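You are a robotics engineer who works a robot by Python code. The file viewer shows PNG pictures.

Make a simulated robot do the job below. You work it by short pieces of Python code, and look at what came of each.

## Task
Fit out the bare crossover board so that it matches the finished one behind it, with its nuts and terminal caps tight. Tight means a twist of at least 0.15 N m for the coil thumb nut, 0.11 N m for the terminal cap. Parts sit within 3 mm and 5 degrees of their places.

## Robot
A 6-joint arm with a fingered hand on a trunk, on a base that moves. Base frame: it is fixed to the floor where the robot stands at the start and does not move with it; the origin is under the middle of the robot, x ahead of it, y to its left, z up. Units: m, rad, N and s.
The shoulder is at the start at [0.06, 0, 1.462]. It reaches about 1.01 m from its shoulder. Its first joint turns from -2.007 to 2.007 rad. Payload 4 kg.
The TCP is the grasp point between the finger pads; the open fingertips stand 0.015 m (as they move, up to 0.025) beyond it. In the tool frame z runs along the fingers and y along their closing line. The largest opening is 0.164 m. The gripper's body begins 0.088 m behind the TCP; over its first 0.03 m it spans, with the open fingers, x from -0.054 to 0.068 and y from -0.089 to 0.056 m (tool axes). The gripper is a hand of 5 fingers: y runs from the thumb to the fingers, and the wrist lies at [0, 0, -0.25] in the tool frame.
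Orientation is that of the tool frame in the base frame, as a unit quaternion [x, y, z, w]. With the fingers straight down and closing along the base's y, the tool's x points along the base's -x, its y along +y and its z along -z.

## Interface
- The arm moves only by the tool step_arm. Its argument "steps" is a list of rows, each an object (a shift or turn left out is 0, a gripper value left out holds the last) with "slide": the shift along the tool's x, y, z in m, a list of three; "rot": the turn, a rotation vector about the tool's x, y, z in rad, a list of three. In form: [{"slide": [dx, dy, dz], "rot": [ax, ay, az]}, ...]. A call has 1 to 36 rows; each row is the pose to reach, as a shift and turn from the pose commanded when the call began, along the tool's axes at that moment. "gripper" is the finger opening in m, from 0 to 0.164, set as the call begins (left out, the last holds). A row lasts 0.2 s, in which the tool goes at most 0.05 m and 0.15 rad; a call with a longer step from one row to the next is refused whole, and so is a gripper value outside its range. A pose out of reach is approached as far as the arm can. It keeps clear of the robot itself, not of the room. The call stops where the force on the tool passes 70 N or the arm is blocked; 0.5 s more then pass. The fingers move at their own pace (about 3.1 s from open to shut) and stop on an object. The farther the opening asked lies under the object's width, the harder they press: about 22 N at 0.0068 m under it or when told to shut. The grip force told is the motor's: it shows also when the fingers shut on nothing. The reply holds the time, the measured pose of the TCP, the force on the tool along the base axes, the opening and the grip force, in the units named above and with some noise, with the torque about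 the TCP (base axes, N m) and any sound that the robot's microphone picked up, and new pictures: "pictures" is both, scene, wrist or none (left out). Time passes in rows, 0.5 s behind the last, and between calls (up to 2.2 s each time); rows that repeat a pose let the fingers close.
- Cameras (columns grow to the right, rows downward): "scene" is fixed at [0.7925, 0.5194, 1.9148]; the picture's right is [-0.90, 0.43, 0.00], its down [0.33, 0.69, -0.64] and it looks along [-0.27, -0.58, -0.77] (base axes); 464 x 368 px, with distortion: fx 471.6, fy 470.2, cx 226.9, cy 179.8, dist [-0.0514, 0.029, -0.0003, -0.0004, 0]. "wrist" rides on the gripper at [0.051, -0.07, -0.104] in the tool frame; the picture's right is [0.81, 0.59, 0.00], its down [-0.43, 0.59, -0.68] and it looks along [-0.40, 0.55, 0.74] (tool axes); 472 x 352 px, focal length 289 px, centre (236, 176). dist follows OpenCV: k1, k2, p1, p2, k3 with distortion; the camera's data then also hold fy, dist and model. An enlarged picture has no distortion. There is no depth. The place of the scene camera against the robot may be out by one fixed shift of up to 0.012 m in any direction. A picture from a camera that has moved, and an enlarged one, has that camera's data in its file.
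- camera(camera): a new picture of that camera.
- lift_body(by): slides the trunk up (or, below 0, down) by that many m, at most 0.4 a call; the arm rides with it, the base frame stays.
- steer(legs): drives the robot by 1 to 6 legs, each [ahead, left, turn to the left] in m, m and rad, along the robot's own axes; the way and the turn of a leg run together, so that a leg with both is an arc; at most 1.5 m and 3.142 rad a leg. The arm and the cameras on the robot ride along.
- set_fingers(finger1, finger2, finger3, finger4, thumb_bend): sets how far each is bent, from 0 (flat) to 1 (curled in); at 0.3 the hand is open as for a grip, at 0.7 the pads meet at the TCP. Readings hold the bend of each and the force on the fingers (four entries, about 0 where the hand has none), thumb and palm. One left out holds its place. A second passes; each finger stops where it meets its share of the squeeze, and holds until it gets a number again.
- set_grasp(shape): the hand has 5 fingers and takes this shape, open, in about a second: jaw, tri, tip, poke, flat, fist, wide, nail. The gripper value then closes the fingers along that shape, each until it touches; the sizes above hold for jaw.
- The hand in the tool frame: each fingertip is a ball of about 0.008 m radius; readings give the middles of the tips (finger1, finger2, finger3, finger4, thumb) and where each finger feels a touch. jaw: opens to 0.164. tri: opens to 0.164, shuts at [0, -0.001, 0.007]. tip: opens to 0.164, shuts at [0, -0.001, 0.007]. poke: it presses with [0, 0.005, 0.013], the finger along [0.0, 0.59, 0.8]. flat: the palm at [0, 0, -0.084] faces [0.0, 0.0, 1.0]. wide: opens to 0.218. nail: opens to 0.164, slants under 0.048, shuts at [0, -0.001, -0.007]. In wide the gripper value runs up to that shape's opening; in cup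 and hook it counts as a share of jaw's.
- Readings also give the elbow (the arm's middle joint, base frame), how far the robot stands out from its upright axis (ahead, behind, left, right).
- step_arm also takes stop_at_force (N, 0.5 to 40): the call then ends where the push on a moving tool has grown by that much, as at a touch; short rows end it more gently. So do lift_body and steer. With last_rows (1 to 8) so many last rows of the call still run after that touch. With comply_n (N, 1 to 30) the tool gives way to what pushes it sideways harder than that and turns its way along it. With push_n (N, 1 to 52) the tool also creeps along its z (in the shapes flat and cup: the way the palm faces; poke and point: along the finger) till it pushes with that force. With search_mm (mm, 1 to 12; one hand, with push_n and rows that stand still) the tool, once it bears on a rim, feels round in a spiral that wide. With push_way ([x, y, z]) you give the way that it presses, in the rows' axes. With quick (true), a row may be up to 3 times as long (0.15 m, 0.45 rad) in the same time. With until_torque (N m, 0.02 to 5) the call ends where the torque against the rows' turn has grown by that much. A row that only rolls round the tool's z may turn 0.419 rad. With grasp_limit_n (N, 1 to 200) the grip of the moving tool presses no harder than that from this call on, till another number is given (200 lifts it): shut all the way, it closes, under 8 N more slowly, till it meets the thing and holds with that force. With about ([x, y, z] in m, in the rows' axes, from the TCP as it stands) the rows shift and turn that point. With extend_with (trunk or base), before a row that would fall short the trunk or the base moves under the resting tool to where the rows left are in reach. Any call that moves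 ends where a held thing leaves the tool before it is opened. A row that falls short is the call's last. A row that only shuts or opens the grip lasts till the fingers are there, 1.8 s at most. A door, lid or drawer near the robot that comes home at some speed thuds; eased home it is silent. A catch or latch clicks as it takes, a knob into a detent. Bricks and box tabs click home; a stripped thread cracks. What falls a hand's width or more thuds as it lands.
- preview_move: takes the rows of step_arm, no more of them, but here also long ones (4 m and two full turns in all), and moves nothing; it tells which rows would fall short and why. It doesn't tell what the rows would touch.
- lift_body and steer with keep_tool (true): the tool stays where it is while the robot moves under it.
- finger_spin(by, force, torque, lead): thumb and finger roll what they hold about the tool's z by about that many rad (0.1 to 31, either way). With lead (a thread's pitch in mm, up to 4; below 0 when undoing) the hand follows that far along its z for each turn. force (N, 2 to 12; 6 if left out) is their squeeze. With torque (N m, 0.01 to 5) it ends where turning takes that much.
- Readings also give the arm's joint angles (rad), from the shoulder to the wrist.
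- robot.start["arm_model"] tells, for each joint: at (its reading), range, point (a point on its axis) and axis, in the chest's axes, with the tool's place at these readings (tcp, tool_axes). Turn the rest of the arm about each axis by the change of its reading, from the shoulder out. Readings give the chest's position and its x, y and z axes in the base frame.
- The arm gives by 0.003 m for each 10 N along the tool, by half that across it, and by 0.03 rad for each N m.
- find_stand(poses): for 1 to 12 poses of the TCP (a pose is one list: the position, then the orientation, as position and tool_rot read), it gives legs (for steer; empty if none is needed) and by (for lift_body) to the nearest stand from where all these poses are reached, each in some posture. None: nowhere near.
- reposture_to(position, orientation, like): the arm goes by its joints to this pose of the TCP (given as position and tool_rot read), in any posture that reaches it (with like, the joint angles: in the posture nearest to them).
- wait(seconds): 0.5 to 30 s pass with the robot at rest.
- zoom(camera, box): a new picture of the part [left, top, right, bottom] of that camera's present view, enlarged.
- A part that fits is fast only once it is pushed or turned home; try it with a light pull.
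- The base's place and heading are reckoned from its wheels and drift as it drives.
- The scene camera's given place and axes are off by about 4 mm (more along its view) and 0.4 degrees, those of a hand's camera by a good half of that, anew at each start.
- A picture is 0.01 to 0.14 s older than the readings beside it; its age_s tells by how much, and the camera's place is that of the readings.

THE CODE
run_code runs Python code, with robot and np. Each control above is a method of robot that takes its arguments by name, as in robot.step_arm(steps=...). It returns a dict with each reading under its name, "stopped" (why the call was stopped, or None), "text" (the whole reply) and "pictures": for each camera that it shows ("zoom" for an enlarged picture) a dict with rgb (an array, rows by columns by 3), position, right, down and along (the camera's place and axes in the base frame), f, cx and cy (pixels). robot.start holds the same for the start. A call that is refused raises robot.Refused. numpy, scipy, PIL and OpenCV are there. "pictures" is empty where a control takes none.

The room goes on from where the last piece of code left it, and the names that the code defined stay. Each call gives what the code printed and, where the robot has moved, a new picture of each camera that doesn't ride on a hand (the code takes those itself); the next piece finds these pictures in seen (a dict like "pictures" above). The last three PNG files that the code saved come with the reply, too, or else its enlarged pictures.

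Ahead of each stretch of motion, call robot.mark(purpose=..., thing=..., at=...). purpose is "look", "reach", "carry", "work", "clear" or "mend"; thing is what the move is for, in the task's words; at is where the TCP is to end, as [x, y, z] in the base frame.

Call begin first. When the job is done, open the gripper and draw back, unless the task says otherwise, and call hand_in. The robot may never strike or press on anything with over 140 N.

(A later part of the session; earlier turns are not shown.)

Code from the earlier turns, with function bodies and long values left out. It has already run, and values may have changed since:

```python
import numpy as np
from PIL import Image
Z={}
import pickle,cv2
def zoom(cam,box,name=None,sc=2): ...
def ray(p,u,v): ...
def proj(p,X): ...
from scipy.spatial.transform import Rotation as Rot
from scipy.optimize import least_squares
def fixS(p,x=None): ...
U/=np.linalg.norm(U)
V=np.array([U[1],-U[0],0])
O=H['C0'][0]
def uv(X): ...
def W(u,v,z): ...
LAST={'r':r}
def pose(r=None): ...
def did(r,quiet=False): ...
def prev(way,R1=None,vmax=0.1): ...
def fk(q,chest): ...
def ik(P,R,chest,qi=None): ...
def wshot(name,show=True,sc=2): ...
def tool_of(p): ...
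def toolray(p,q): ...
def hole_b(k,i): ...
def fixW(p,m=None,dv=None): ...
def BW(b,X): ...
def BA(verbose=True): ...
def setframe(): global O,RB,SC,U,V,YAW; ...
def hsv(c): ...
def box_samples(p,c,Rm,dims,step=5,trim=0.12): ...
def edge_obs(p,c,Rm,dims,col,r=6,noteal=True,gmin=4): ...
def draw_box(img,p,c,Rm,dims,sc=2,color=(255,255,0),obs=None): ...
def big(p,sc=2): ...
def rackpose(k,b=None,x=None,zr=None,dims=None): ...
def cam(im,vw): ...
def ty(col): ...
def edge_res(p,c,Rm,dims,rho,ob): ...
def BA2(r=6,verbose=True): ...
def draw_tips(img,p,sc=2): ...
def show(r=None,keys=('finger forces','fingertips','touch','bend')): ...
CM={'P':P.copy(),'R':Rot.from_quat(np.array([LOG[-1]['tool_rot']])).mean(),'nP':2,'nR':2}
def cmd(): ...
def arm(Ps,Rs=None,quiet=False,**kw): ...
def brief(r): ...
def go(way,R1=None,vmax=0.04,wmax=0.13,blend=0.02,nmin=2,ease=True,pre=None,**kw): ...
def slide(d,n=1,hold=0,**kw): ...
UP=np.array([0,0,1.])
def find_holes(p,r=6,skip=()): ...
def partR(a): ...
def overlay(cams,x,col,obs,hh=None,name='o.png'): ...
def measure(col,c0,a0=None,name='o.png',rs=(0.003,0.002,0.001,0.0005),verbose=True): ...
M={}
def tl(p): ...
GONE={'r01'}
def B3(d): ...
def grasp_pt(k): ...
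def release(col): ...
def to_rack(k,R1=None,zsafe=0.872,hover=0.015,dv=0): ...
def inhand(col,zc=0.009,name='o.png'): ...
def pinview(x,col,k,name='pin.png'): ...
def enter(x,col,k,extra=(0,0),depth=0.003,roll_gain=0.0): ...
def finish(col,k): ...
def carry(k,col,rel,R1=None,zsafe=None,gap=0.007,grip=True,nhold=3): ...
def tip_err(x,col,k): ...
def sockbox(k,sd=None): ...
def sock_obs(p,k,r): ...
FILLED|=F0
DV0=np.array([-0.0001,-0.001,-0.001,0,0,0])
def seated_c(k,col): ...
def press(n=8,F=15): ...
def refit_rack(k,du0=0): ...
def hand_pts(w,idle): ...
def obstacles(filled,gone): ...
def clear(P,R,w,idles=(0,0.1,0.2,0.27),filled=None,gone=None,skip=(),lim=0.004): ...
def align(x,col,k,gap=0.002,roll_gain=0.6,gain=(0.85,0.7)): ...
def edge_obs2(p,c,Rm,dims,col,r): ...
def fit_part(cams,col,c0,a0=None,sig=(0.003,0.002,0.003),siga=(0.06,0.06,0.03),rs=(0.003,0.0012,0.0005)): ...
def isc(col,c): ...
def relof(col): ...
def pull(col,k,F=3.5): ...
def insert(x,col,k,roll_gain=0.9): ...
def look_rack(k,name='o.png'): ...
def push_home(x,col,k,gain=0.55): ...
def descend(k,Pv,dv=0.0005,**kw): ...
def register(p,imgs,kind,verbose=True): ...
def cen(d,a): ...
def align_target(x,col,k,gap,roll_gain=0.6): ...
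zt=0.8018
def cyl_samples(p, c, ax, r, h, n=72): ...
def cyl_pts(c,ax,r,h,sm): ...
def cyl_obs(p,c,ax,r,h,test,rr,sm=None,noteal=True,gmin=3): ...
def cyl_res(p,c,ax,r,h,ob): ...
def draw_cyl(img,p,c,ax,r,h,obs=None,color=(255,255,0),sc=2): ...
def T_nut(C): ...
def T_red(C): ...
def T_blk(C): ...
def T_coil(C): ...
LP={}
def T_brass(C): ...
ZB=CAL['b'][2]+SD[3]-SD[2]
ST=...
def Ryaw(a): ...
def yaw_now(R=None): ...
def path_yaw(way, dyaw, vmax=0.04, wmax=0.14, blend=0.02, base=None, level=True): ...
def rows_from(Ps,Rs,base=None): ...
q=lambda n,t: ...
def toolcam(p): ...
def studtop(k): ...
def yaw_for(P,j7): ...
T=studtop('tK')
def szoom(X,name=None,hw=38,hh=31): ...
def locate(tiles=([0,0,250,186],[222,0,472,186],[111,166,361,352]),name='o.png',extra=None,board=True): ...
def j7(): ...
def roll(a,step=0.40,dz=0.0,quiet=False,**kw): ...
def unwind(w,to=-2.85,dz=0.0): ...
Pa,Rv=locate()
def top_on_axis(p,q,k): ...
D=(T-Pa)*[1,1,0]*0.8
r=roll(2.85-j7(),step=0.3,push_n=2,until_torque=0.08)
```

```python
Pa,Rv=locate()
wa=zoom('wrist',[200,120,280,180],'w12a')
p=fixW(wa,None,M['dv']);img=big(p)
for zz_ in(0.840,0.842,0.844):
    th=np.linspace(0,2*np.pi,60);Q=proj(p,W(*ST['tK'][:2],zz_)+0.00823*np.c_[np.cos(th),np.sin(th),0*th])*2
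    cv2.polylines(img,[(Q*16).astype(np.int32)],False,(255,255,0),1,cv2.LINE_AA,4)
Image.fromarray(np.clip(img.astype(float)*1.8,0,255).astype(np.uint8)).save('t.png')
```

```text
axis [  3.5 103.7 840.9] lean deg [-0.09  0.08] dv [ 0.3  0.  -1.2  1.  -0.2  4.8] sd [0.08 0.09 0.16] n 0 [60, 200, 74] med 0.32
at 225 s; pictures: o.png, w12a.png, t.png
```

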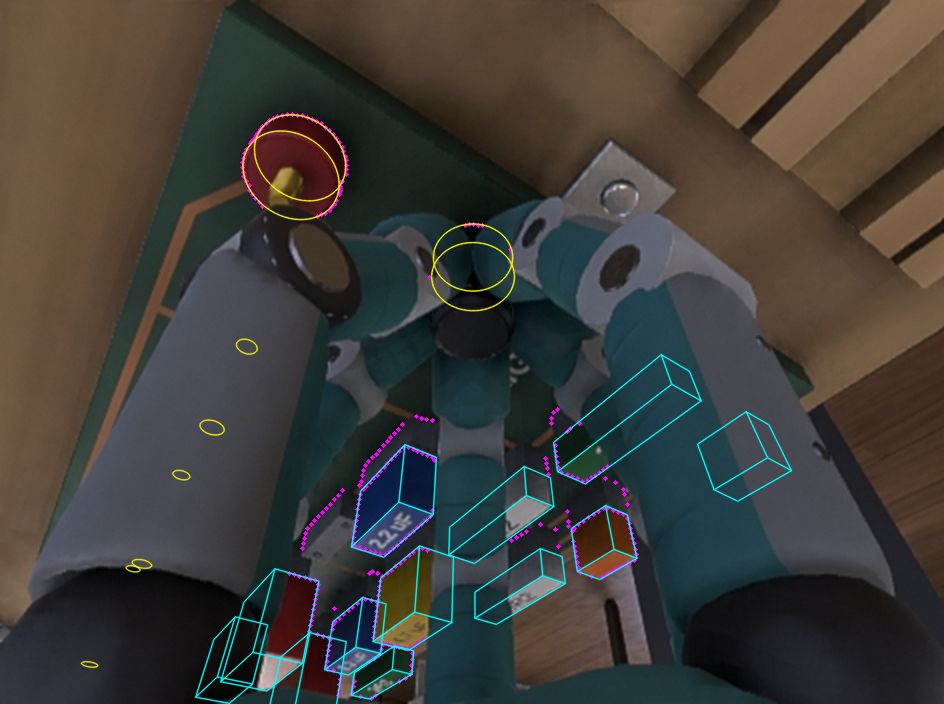

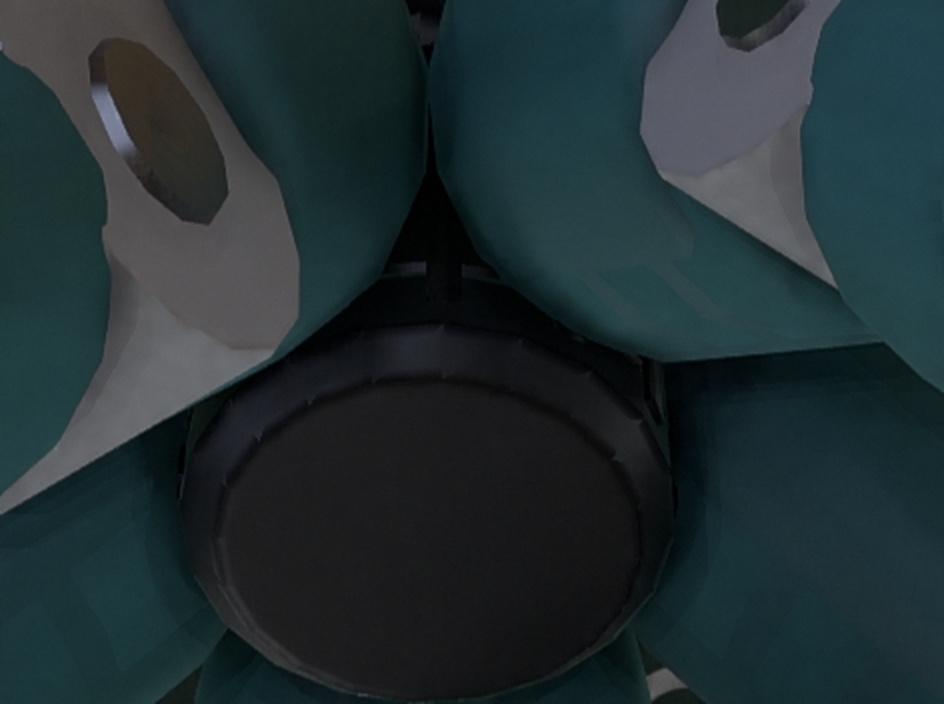

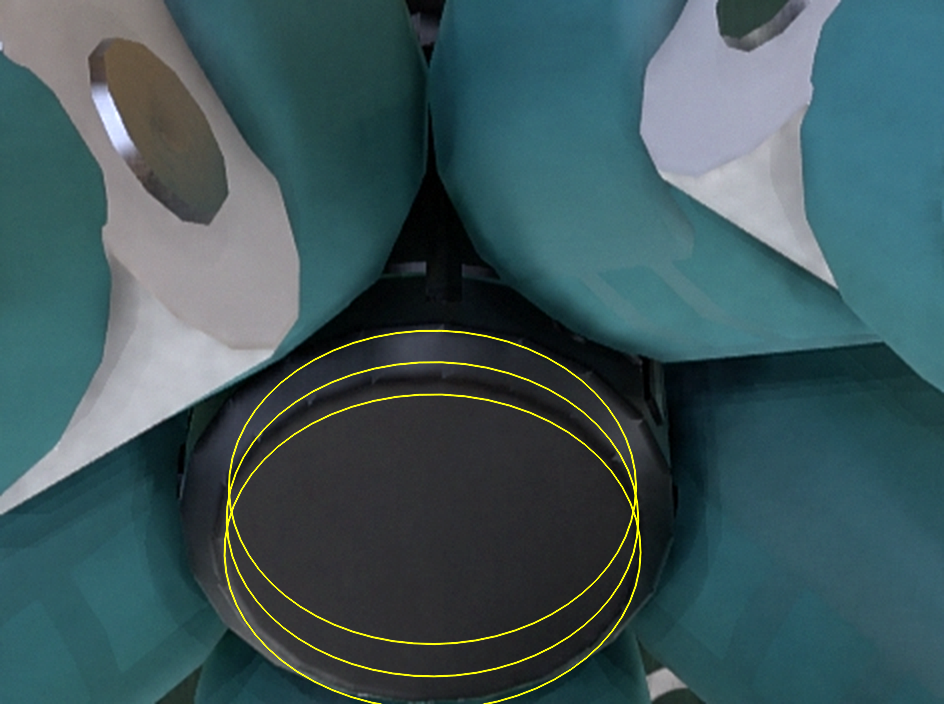

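```python
def unwind(w,to=-2.85,dz=0.0,quiet=True):
    P=CM['P']+UP*(max(0,LAST['r']['ft_force'][2])*0.00042+dz);CM['P']=P.copy();j0=j7()
    a=to-j0;n=int(np.ceil(abs(a)/0.41));dzt=-(max(0,LAST['r']['ft_force'][2])*0.00042+dz)
    rows=[{'slide':[0,0,dzt]}]*3+[{'slide':[0,0,dzt],'rot':[0,0,float(a*(i+1)/n)]} for i in range(n)]
    r=robot.step_arm(steps=rows,gripper=w);did(r,True);CM['R']=CM['R']*Rot.from_rotvec([0,0,a]);brief(r)
def regrip(F,D=np.zeros(3)):
    arm([CM['P']+D]*3,gripper=0.0,grasp_limit_n=F)
unwind(0.029)
Pa,Rv=locate();wa=zoom('wrist',[195,105,285,185],'w13a')
p=fixW(wa,None,M['dv']);img=big(p)
def rings(p,k,zs,r_,gain=1.8,name='t.png'):
    img=big(p)
    for zz_ in zs:
        th=np.linspace(0,2*np.pi,60);Q=proj(p,W(*ST[k][:2],zz_)+r_*np.c_[np.cos(th),np.sin(th),0*th])*2
        cv2.polylines(img,[(Q*16).astype(np.int32)],False,(140,140,0),1,cv2.LINE_AA,4)
    Image.fromarray(np.clip(img.astype(float)*gain,0,255).astype(np.uint8)).save(name)
rings(p,'tK',(0.841,0.843),0.0085,2.2)
regrip(6,(T-Pa)*[1,1,0]*0.7)
r=roll(2.85-j7(),step=0.3,push_n=2,until_torque=0.08);show(keys=('finger forces',))
```

```text
t 228.9 uvz [  5.7 104.9 842.4] cmd [  4.  103.8 841.6] rot [ -0.29   0.14 127.19] F [1.1, 0.2, 0.2] M [0.01, 0.0, -0.02] w 0.0295 gf 0.1
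  axis [  4.1 103.9 841.4] lean deg [0.08 0.08] dv [-1.  -0.4 -0.5  1.5  0.4 -1.5] sd [0.13 0.1  0.19] n 0 [58, 164, 53] med 0.35
t 230.4 uvz [  5.7 104.5 842. ] cmd [  4.6 104.1 841.7] rot [ -0.17   0.22 126.94] F [-1.0, 0.27, -0.19] M [0.03, 0.02, -0.04] w 0.0163 gf 4.2
t 235.2 uvz [  4.7 102.8 839.2] cmd [  4.6 104.1 839.2] rot [ -0.45   0.06 159.6 ] F [-0.2, 0.9, 0.0] M [-0.01, -0.01, 0.03] w 0.0163 gf 4.8
    turned 5.71 j7 2.85
    finger forces [5.6, 6.9, 5.0, 6.0, 5.6, 0.0]
at 235 s; pictures: scene, o.png, w13a.png, t.png
```

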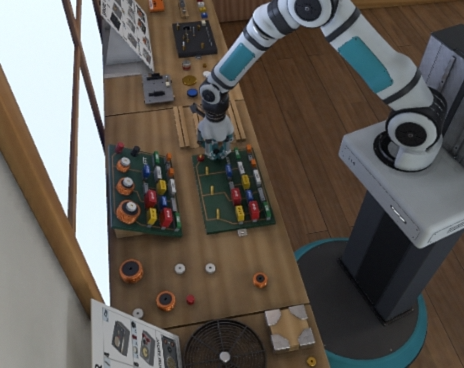

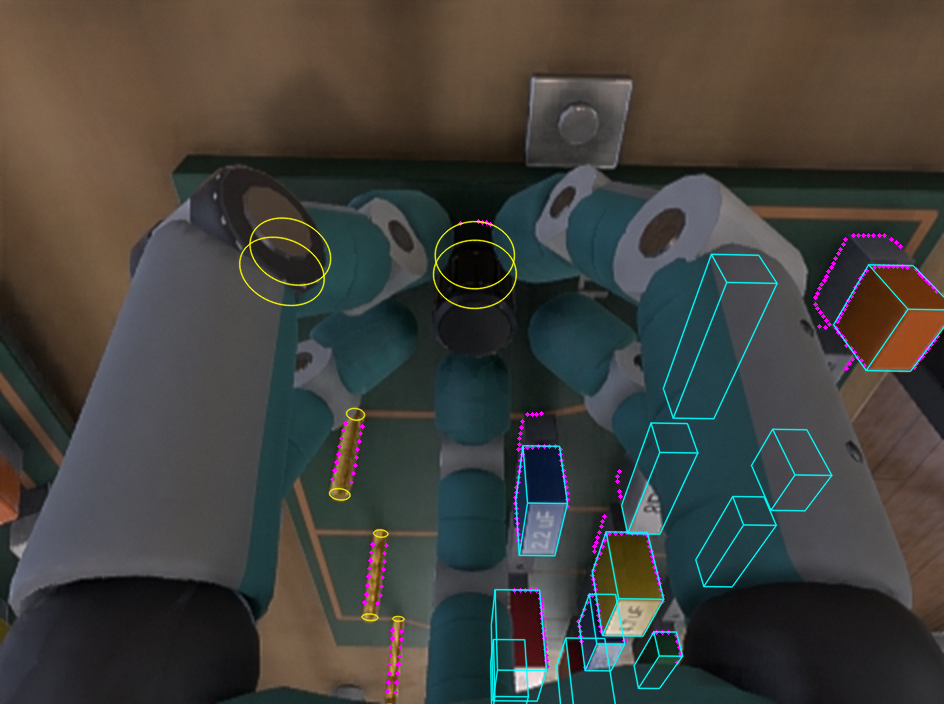

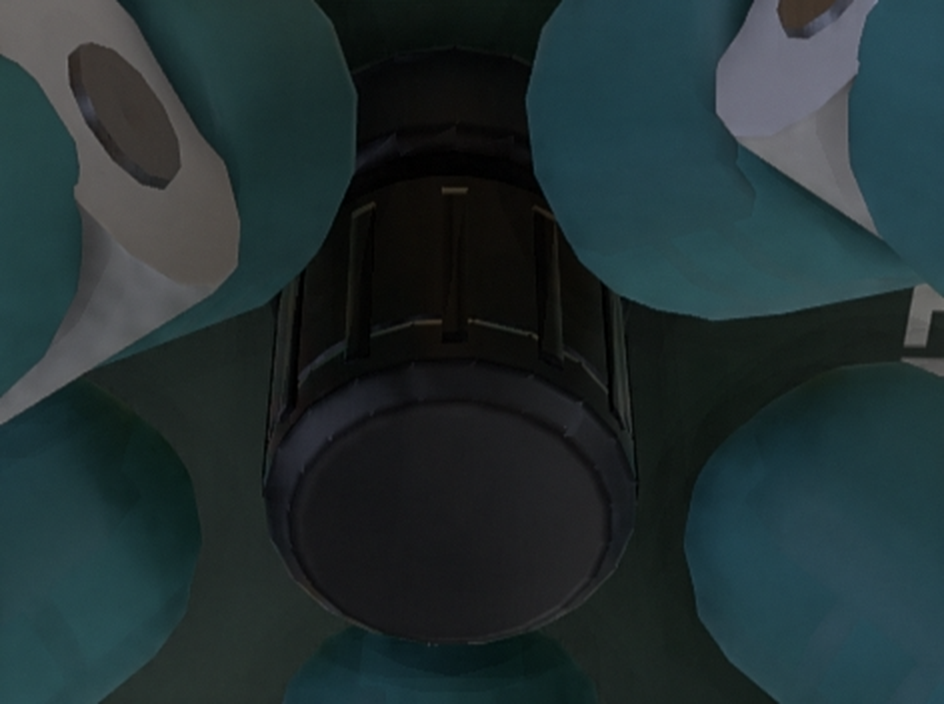

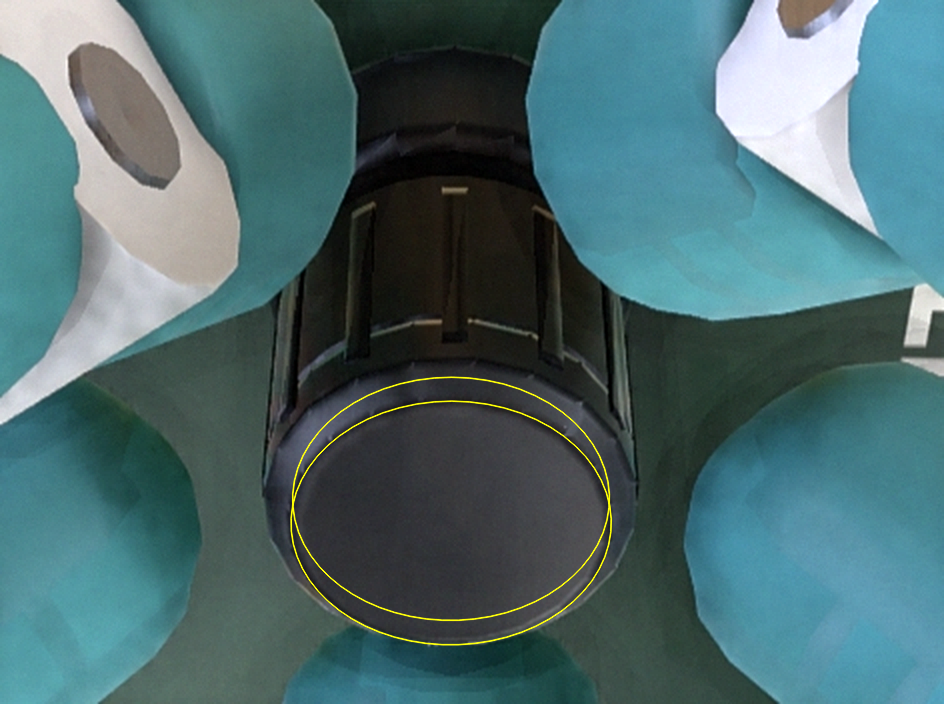

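```python
def regrip(F,D=np.zeros(3)):
    arm([CM['P']+D]*4,gripper=0.0,grasp_limit_n=F,quiet=True)
def stroke(k,w,ztcp,F=6,tq=0.08,look=True,push=2):
    unwind(w,dz=ztcp-CM['P'][2]-max(0,LAST['r']['ft_force'][2])*0.00042 if ztcp else 0)
    Pa,Rv=locate();Z['last']=zoom('wrist',[190,100,290,190]);M['pl']=fixW(Z['last'],None,M['dv'])
    regrip(F,(studtop(k)-Pa)*[1,1,0]*0.6)
    kw=dict(push_n=push) if push else {}
    return roll(2.85-j7(),step=0.3,until_torque=tq,**kw)
for i in range(2):
    r=stroke('tK',0.029,None)
    if r['stopped']: break
rings(M['pl'],'tK',(0.840,0.842),0.0085,2.2);show(keys=('finger forces',))
```

```text
t 240.1 uvz [  5.5 104.1 838.4] cmd [  4.6 104.1 839.2] rot [ -0.31  -0.06 126.02] F [-0.4, 0.4, 0.3] M [-0.01, -0.02, 0.03] w 0.0302 gf 0.1
  axis [  4.2 103.8 838.6] lean deg [0.11 0.3 ] dv [-1.2 -1.7 -1.6  1.1 -0.   0.9] sd [0.13 0.1  0.2 ] n 0 [66, 144, 52] med 0.32
t 247.2 uvz [  6.3 103.  837.7] cmd [  4.6 104.1 837.8] rot [ -0.26  -0.2  159.44] F [1.4, 0.9, -0.2] M [0.02, -0.01, 0.03] w 0.0174 gf 6.2
    turned 5.7 j7 2.848
t 252.0 uvz [  4.5 103.7 836.3] cmd [  4.6 104.1 837.8] rot [ -0.28   0.14 126.13] F [0.2, -0.3, 0.7] M [0.0, -0.01, 0.01] w 0.0282 gf 0.0
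  axis [  2.9 103.4 836.8] lean deg [0.08 0.07] dv [-0.3 -0.7  0.3  0.9  1.3 -9.7] sd [0.13 0.1  0.21] n 0 [73, 143, 50] med 0.33
t 254.7 uvz [  5.9 103.1 835.2] cmd [  5.3 104.7 834.4] rot [-0.18  0.02 87.1 ] F [-1.3, 0.2, 1.8] M [-0.03, -0.03, 0.1] w 0.012 gf 6.3
    stopped in row 4: the torque grew by the amount asked; the commanded pose is now the measured one
    turned 0.68 j7 -2.171
    finger forces [4.7, 6.0, 6.1, 7.4, 7.9, 0.0]
at 255 s; pictures: scene, o.png, t.png
```

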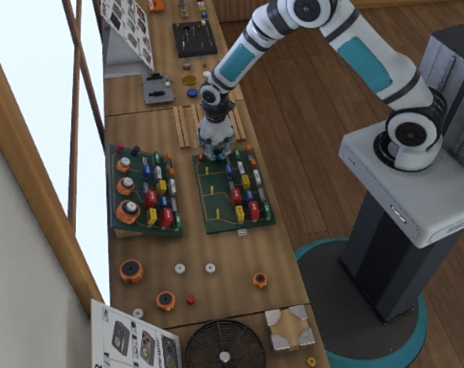

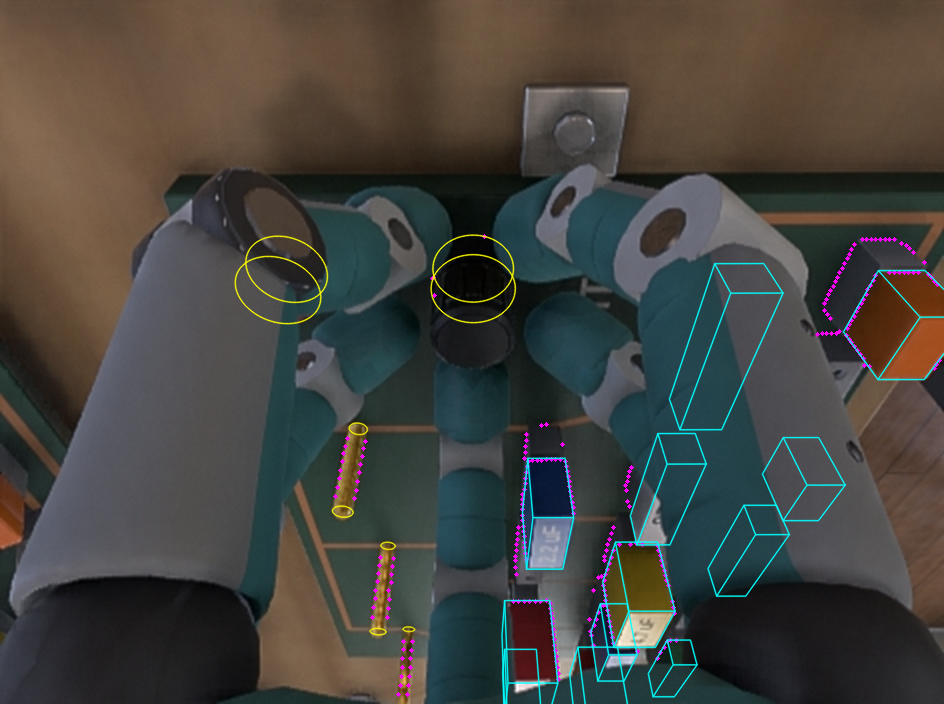

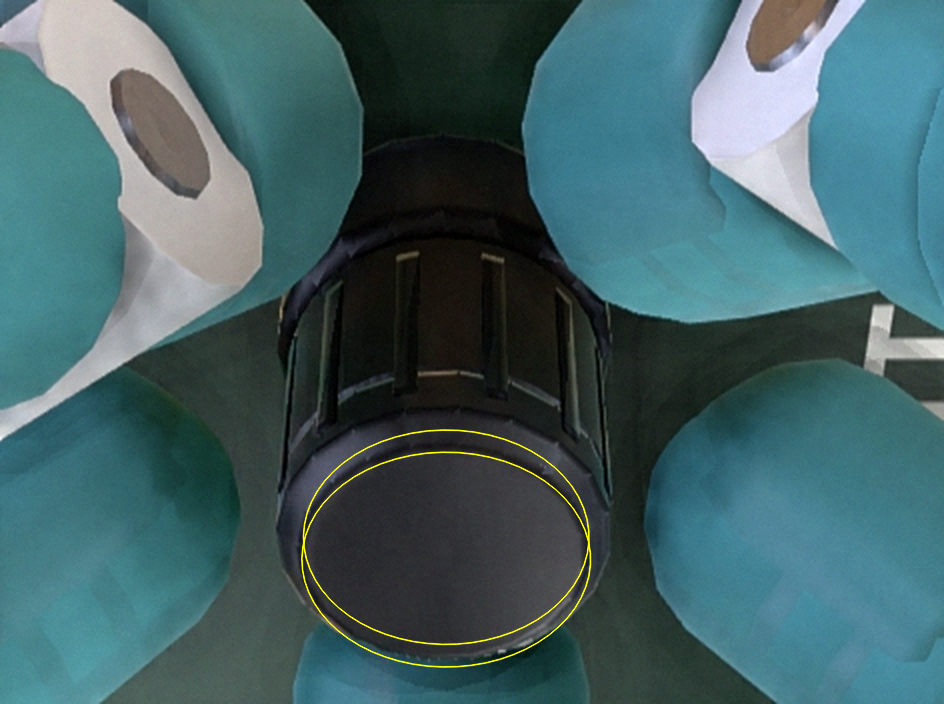

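```python
show(keys=('touch','fingertips'))
arm([CM['P']],gripper=0.026)
Pa,Rv=locate();wa=zoom('wrist',[190,100,290,190],'w14a');rings(fixW(wa,None,M['dv']),'tK',(0.840,0.842),0.0085,2.2)
D=(T-Pa)*[1,1,0]*0.7+UP*(0.8415-Pa[2])
arm([CM['P']+D*0.6,CM['P']+D])
regrip(9)
r=roll(3.6,step=0.12,dz=-0.0*0.0006,until_torque=0.15);show(keys=('finger forces','touch'))
```

```text
touch [[0.0087, -0.0036, 0.0066], [0.0056, 0.0082, 0.0069], [-0.0059, 0.0085, 0.0064], [-0.009, -0.0029, 0.0072], [0.0001, -0.0099, 0.0068]]
    fingertips [[0.0147, -0.0036, 0.0063], [0.01, 0.0125, 0.0069], [-0.0103, 0.0126, 0.0075], [-0.015, -0.0045, 0.007], [-0.0002, -0.0148, 0.0062]]
t 256.1 uvz [  3.9 104.  835.3] cmd [  4.9 104.5 834.7] rot [-0.1  -0.08 86.74] F [-0.37, 0.04, 0.63] M [0.02, 0.02, 0.03] w 0.0265 gf 0.1
  axis [  4.  103.7 835.5] lean deg [-0.27 -0.11] dv [ 0.1  0.1 -1.4 -0.9  5.5  1.9] sd [0.1  0.11 0.34] n 0 [39, 82, 30] med 0.42
t 256.8 uvz [  5.3 104.1 842.1] cmd [  5.1 104.6 841. ] rot [-0.1  -0.08 86.87] F [0.2, -0.7, -0.1] M [-0.01, -0.01, -0.01] w 0.0259 gf 0.0
t 260.2 uvz [  3.1 104.5 839.7] cmd [  5.1 104.6 841. ] rot [ 0.07 -0.09 57.79] F [-2.0, -1.7, 0.1] M [-0.01, 0.01, 0.21] w 0.0148 gf 8.6
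    stopped in row 6: the torque grew by the amount asked; the commanded pose is now the measured one
    turned 0.51 j7 -1.649
    finger forces [10.1, 7.2, 8.6, 7.8, 8.9, 0.0]
    touch [[0.0098, -0.0039, 0.006], [0.007, 0.0072, 0.0047], [-0.0042, 0.0084, 0.0057], [-0.0069, -0.0032, 0.0057], [0.0, -0.0097, 0.0057]]
at 260 s; pictures: scene, o.png, w14a.png, t.png
```

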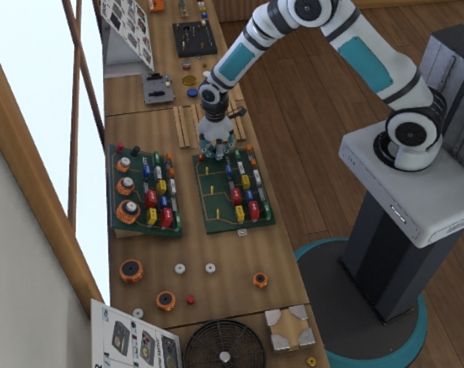

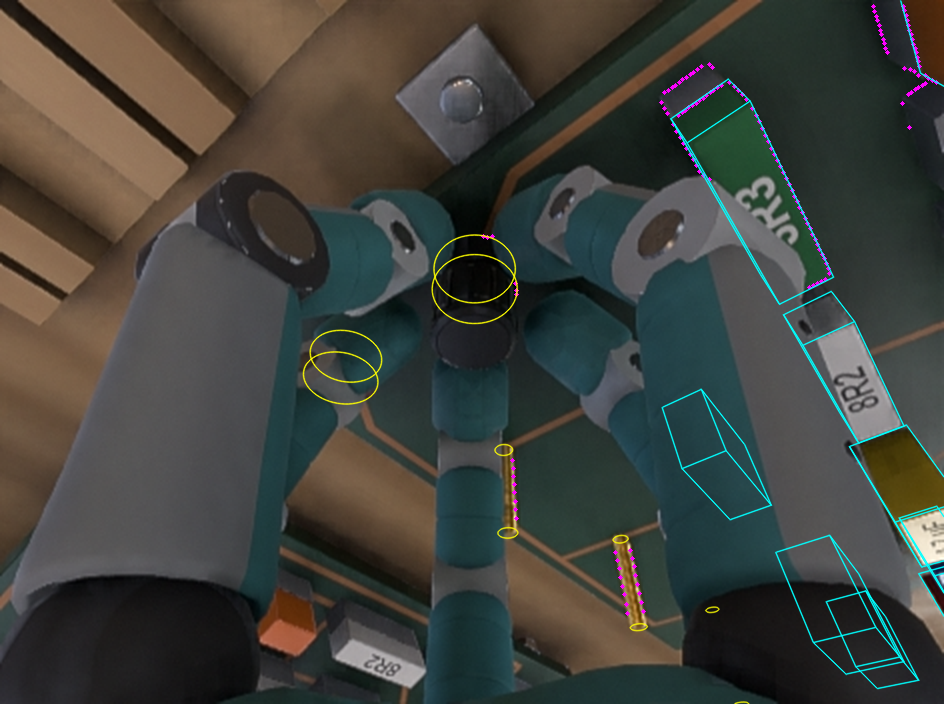

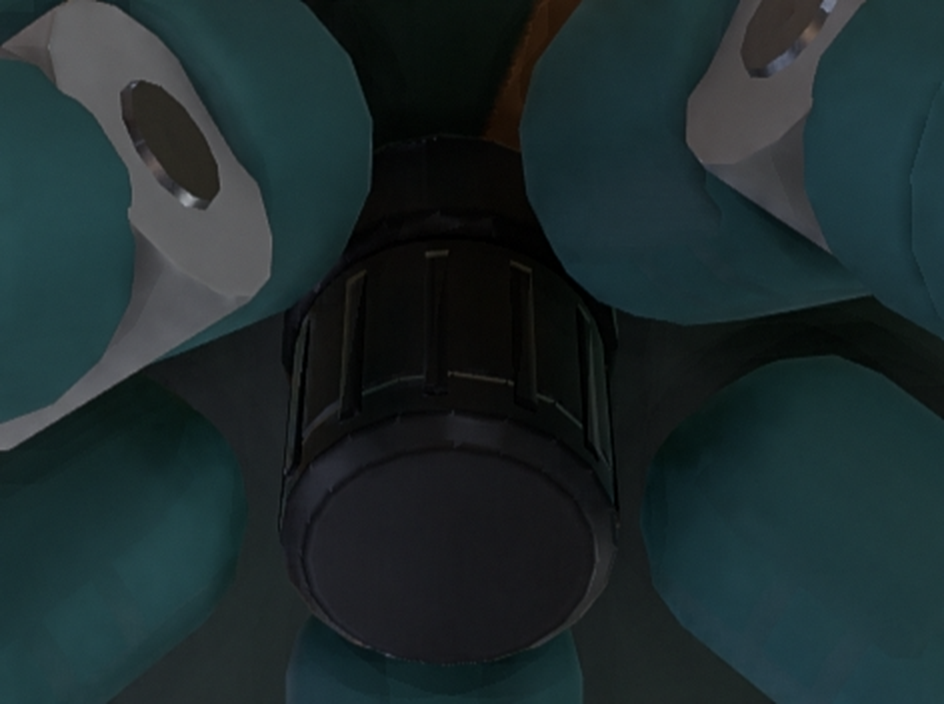

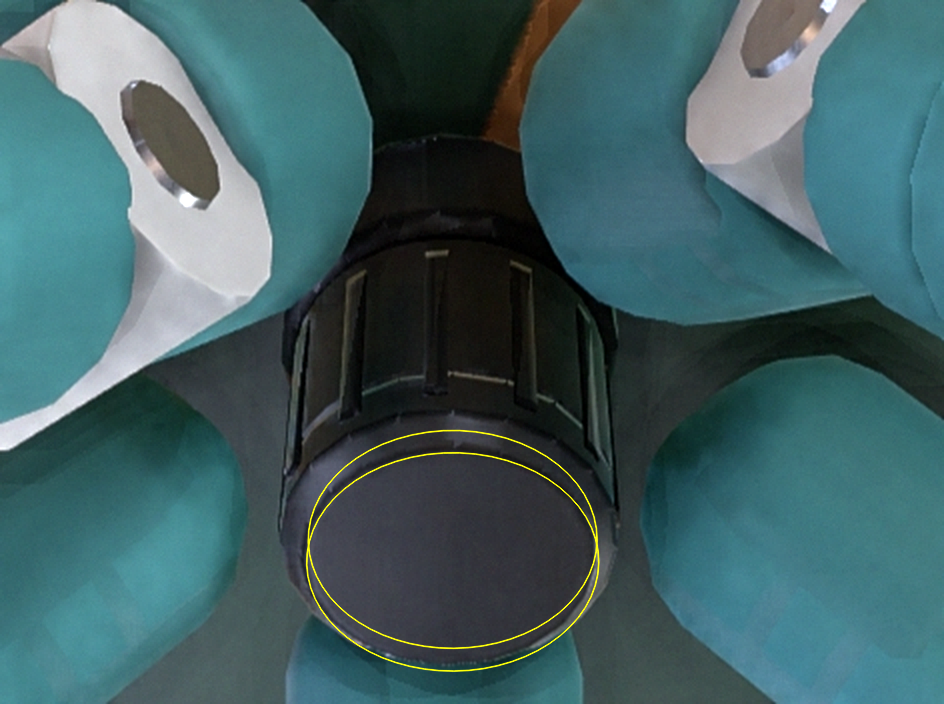

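```python
LP['coilL']['h']=0.030;LP['coilM']['h']=0.024;LP['coilS']['h']=0.020
for k in('nutA','nutB','nutC'): LP[k]['h']=0.009
LP['capR']['h']=LP['capK']['h']=0.019
TAKEN={'capK'};ON={'capK':('tK',0.0098,0.8413)}
def hand5(w):
    out=[];z=np.array([0,0,1.])
    for name,ang in(('f1',-18),('f2',54),('f3',126),('f4',198),('th',270)):
        e=np.array([np.cos(np.radians(ang)),np.sin(np.radians(ang)),0]);r=w/2+0.0075
        pl=[(r,0.007),(r+0.013*max(0,1-(w-0.03)/0.09),-0.009-0.02*max(0,w-0.03)),(0.055+0.2*max(0,w-0.03),-0.038),(0.042,-0.088)]
        for a,b in zip(pl[:-1],pl[1:]):
            for t in np.linspace(0,1,6): out.append((name,e*(a[0]+(b[0]-a[0])*t)+z*(a[1]+(b[1]-a[1])*t)))
    out+=[('cam',np.array([0.051,-0.07,-0.104])*s+[0,0,dz]) for s in(1,1.15) for dz in(0.008,-0.01)]
    return [o[0] for o in out],np.array([o[1] for o in out])
def clear5(P,R,w,skip=(),lim=0.006):
    nm,pts=hand5(w);X=P+R.apply(pts);Q=np.c_[(X-O)@U,(X-O)@V,X[:,2]];res={}
    B=obstacles(FILLED,GONE)+[('box',np.array([0.59,0.03,0.82]),np.array([0.09,0.1,0.04])),('card',np.array([0.7,0.37,0.95]),np.array([0.28,0.16,0.3])),
      ('fin1',np.array([0.127,0.27,0.825]),np.array([0.305,0.045,0.05])),('fin2',np.array([0.127,0.36,0.87]),np.array([0.305,0.16,0.14]))]
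    cy={k:(*uv(v['c'])[:2],v['r'],zt+v['h']) for k,v in LP.items() if k not in TAKEN}
    cy.update({k:(ST[k][0],ST[k][1],0.003,ZB+ST[k][2]) for k in ST});cy.update({'b'+k:(ST[k][0],ST[k][1],0.011,0.8224) for k in('tK','tR')})
    cy.update({k:(ST[s][0],ST[s][1],r_,z_) for k,(s,r_,z_) in ON.items()});cy['fan']=(0.6415,0.195,0.097,0.83)
    ds=[(n,np.linalg.norm(np.clip(np.abs(Q-c)-d/2,0,None),axis=1)) for n,c,d in B]
    ds+=[(n,np.hypot(np.clip(np.hypot(Q[:,0]-u,Q[:,1]-v)-r,0,None),np.clip(Q[:,2]-z_,0,None))) for n,(u,v,r,z_) in cy.items()]
    for n,d in ds:
        i=d.argmin();g=d[i]-0.0088
        if n not in skip and g<lim: res[n]=(float(round(g*1000,1)),nm[i])
    return res
G=LP['capR']['c']+UP*0.0185
for a in(65,101,137): print(a,clear5(G,Ryaw(np.radians(a)),0.03,skip=('capR','bench')))
print([clear5(studtop('tR')+UP*0.008,Ryaw(np.radians(a)),0.029,skip=('tR','btR')) for a in range(0,72,12)])
def let_go(w,thing):
    robot.mark(purpose='clear',thing=thing,at=list(CM['P']));arm([CM['P']],gripper=w)
def to_loose(k,yaw,w,thing,above,hover=0.045,zs=0.885):
    G=LP[k]['c']+UP*(LP[k]['h']+above);robot.mark(purpose='reach',thing=thing,at=list(G))
    P=CM['P'];a=P.copy();a[2]=max(zs,P[2]+0.025);b=G.copy();b[2]=max(zs,G[2]+hover+0.012)
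    Ps,Rs=path_yaw([a,b,G+UP*hover],yaw-yaw_now(),base=(P+UP*0.012,CM['R']))
    kw={} if abs(LAST['r']['grip_width']-w)<0.002 else dict(gripper=w)
    arm([P+UP*0.012]+Ps+[Ps[-1]],[CM['R']]+Rs+[Rs[-1]],**kw);return G
let_go(0.030,'black terminal cap')
G=to_loose('capR',np.radians(137),0.030,'red terminal cap',-0.0005)
def locate_table(keys,name='o.png',tiles=([130,0,350,164],[0,0,472,352])):
    ex={k:(LP[k]['c']+UP*0.0004,LP[k]['r'],LP[k]['hs'],LP[k]['T'],False) for k in keys if k not in TAKEN}
    return locate(tiles,name,extra=ex,board=False)
for k,h in(('nutA',.008),('nutB',.008),('nutC',.008),('capR',.0172),('coilL',.0266),('coilM',.0195),('coilS',.0158)): LP[k]['hs']=h
Pa,Rv=locate_table(['capR','nutA','nutB','nutC']);print((np.array([(G-Pa)@a for a in(U,V,UP)])*1000).round(1))
```

```text
65 {}
101 {'coilM': (-3.7, 'f4')}
137 {}
[{'capK': (0.5, 'th')}, {'capK': (2.1, 'th')}, {}, {}, {}, {'capK': (2.1, 'f1')}]
t 261.5 uvz [  4.  106.3 840.6] cmd [  4.8 105.  840.9] rot [-0.09 -0.07 57.64] F [-0.86, -0.65, -0.67] M [0.01, 0.01, -0.02] w 0.0311 gf 0.0
t 265.9 uvz [473.2 254.4 864.8] cmd [474.2 252.6 865.2] rot [ -0.14  -0.3  136.98] F [0.5, -1.1, 0.4] M [0.02, 0.02, -0.01] w 0.0309 gf 0.2
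  axis [474.7 253.7 864.1] lean deg [-0.25  0.42] dv [  1.    0.5  -1.8   0.3   0.9 -27.5] sd [0.15 0.23 0.33] n 0 [0, 0, 136] med 0.14
[ -0.1  -1.7 -43.8]
at 266 s; pictures: scene, o.png
```

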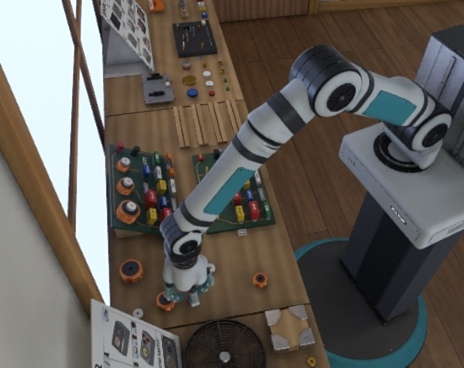

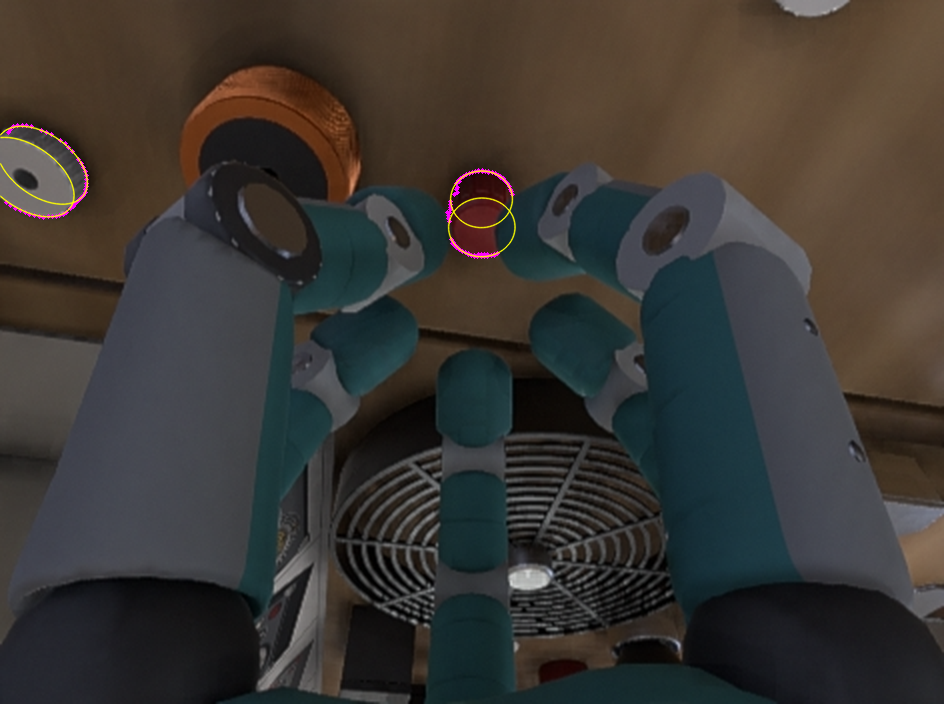

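```python
p=fixW(robot.camera(camera='wrist')['pictures']['wrist'],None,DV0);img=big(p)
for k in LP:
    if k not in TAKEN and (LP[k]['c']-p['position'])@p['along']>0.05: draw_cyl(img,p,LP[k]['c']+UP*0.0004,UP,LP[k]['r'],LP[k]['hs'])
Image.fromarray(img).save('t.png');print(tl(p))
ps=fixS(zoom('scene',[110,255,230,345]));img=big(ps)
for k in LP:
    if k not in TAKEN: draw_cyl(img,ps,LP[k]['c']+UP*0.0004,UP,LP[k]['r'],LP[k]['hs'])
Image.fromarray(img).save('t2.png')
```

```text
(array([472.2, 254.4, 864.9]), array([  0.07,  -0.68, 137.18]))
at 266 s; pictures: t.png, t2.png
```

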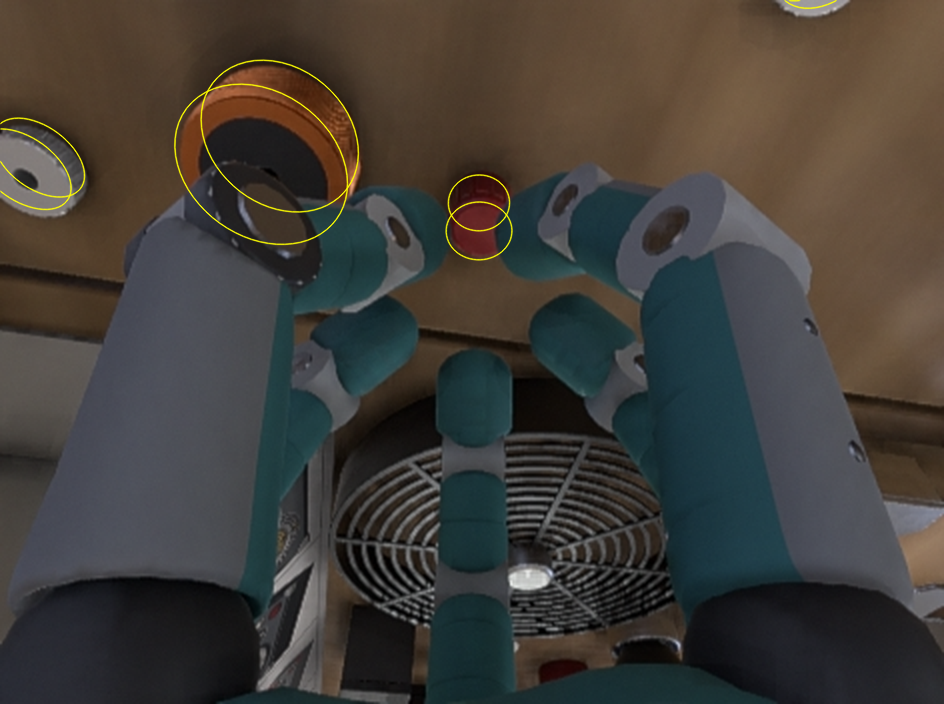

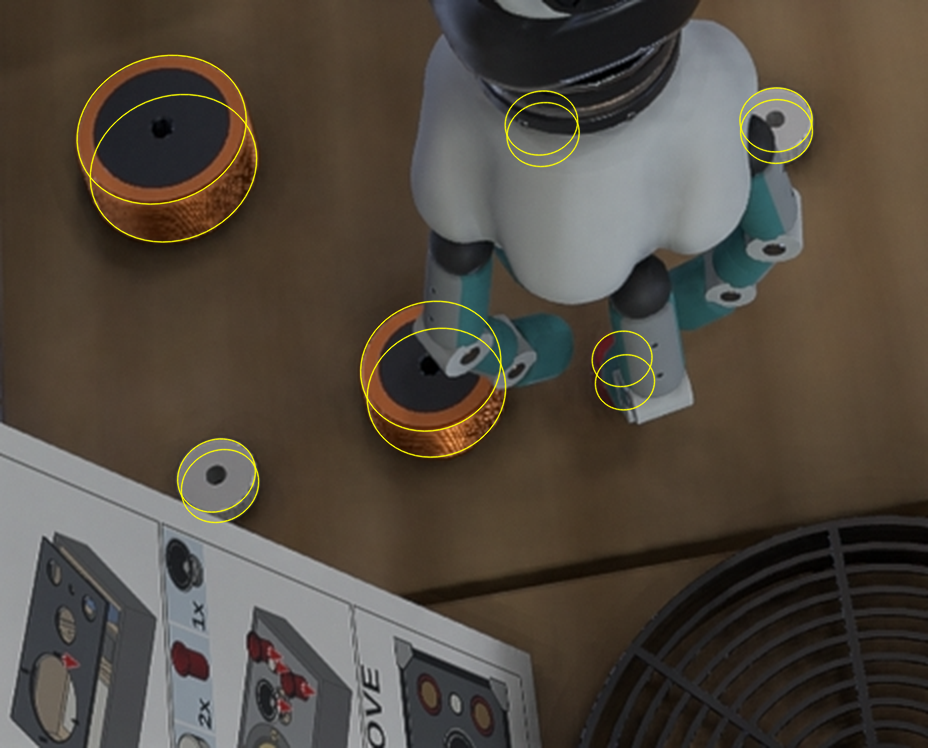

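```python
zoom('wrist',[190,65,290,140],'w15a');zoom('wrist',[0,45,90,125],'w15b');zoom('wrist',[80,20,190,110],'w15c');zoom('wrist',[365,0,445,60],'w15d')
def T_blk2(C): h,s,v=hsv(C).T;return (v<0.125)|((v<0.27)&((s<0.25)|((h>195)&(h<300))))
LP['capK']['T']=T_blk2;LP['capK']['hs']=0.0172
use=[('nutB','n1','S'),('nutB','w8b','w8'),('nutB','w15d','w15'),('nutC','n2','S'),('nutC','w8c','w8'),('nutC','w15b','w15'),('capR','n1','S'),('capR','w15a','w15'),('capK','n1','S'),('capK','w8a','w8'),
     ('coilM','n2','S'),('coilM','w8c','w8'),('coilM','w15c','w15')]
ks_=['nutB','nutC','capR','capK','coilM'];kind={'nutB':0,'nutC':0,'capR':1,'capK':1,'coilM':2}
z=np.r_[np.concatenate([LP[k]['c'][:2] for k in ks_]),[zt+0.003,0.0125,0.008, zt+0.0003,0.0098,0.0172, zt+0.003,0.0226,0.0195],DV0,DV0]
def cmz(z,n,vw): return fixS(Z[n]) if vw=='S' else fixW(Z[n],None,z[19:25] if vw=='w8' else z[25:31])
def geo(z,k): g=z[10+3*kind[k]:13+3*kind[k]];return np.r_[z[2*ks_.index(k):][:2],g[0]],UP,g[1],g[2]
for rr in(0.004,0.003,0.0015,0.0008):
    OB=[(k,n,vw,cyl_obs(cmz(z,n,vw),*geo(z,k),LP[k]['T'],rr)) for k,n,vw in use];OB=[o for o in OB if o[3] is not None]
    sg=np.r_[[0.001]*3,[0.002]*3]
    f=lambda z:np.r_[np.concatenate([cyl_res(cmz(z,n,vw),*geo(z,k),ob)/(0.5 if vw=='S' else 2) for k,n,vw,ob in OB]),np.tile(np.r_[(z[19:25]-DV0)/sg,(z[25:31]-DV0)/sg,(z[13]-zt-0.0003)/0.001]/3,9)]
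    s=least_squares(f,z,loss='soft_l1',x_scale=0.001);z=s.x
for k in ks_: c,_,r_,h=geo(z,k);print(k,(uv(c)*1000).round(1),'dia',round(r_*2000,1),'side',round(h*1000,1),'top of side',round((c[2]+h)*1000,1))
print(z[19:25]*1000,z[25:31]*1000,np.median(np.abs(s.fun)),[(o[0],o[1],len(o[3][0])) for o in OB])
ims=[]
for n in('w15a','w15b','w15c','w8a'):
    img=big(Z[n])
    for k,n2,vw,ob in OB:
        if n2==n: draw_cyl(img,cmz(z,n,vw),*geo(z,k),ob)
    ims.append(cv2.resize(img,(590,440),interpolation=cv2.INTER_AREA))
Image.fromarray(np.vstack([np.hstack(ims[:2]),np.hstack(ims[2:])])).save('t.png')
```

```text
nutB [393.2 187.9 804.2] dia 24.9 side 8.1 top of side 812.3
nutC [487.2 385.1 804.2] dia 24.9 side 8.1 top of side 812.3
capR [474.1 252.  801. ] dia 19.7 side 17.1 top of side 818.1
capK [489.3 183.7 801. ] dia 19.7 side 17.1 top of side 818.1
coilM [467.5 313.2 802.8] dia 44.9 side 20.1 top of side 822.9
[ 1.8006 -1.1006 -0.7819  0.0368  0.9637 -1.443 ] [ 0.7665 -1.3676 -0.3218 -0.3126  1.4928 -1.6943] 0.23833091971966297 [('nutB', 'n1', 88), ('nutB', 'w8b', 85), ('nutB', 'w15d', 20), ('nutC', 'n2', 68), ('nutC', 'w8c', 86), ('nutC', 'w15b', 61), ('capR', 'n1', 87), ('capR', 'w15a', 52), ('capK', 'n1', 86), ('capK', 'w8a', 67), ('coilM', 'n2', 84), ('coilM', 'w8c', 40), ('coilM', 'w15c', 49)]
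at 266 s; pictures: w15c.png, w15d.png, t.png
```

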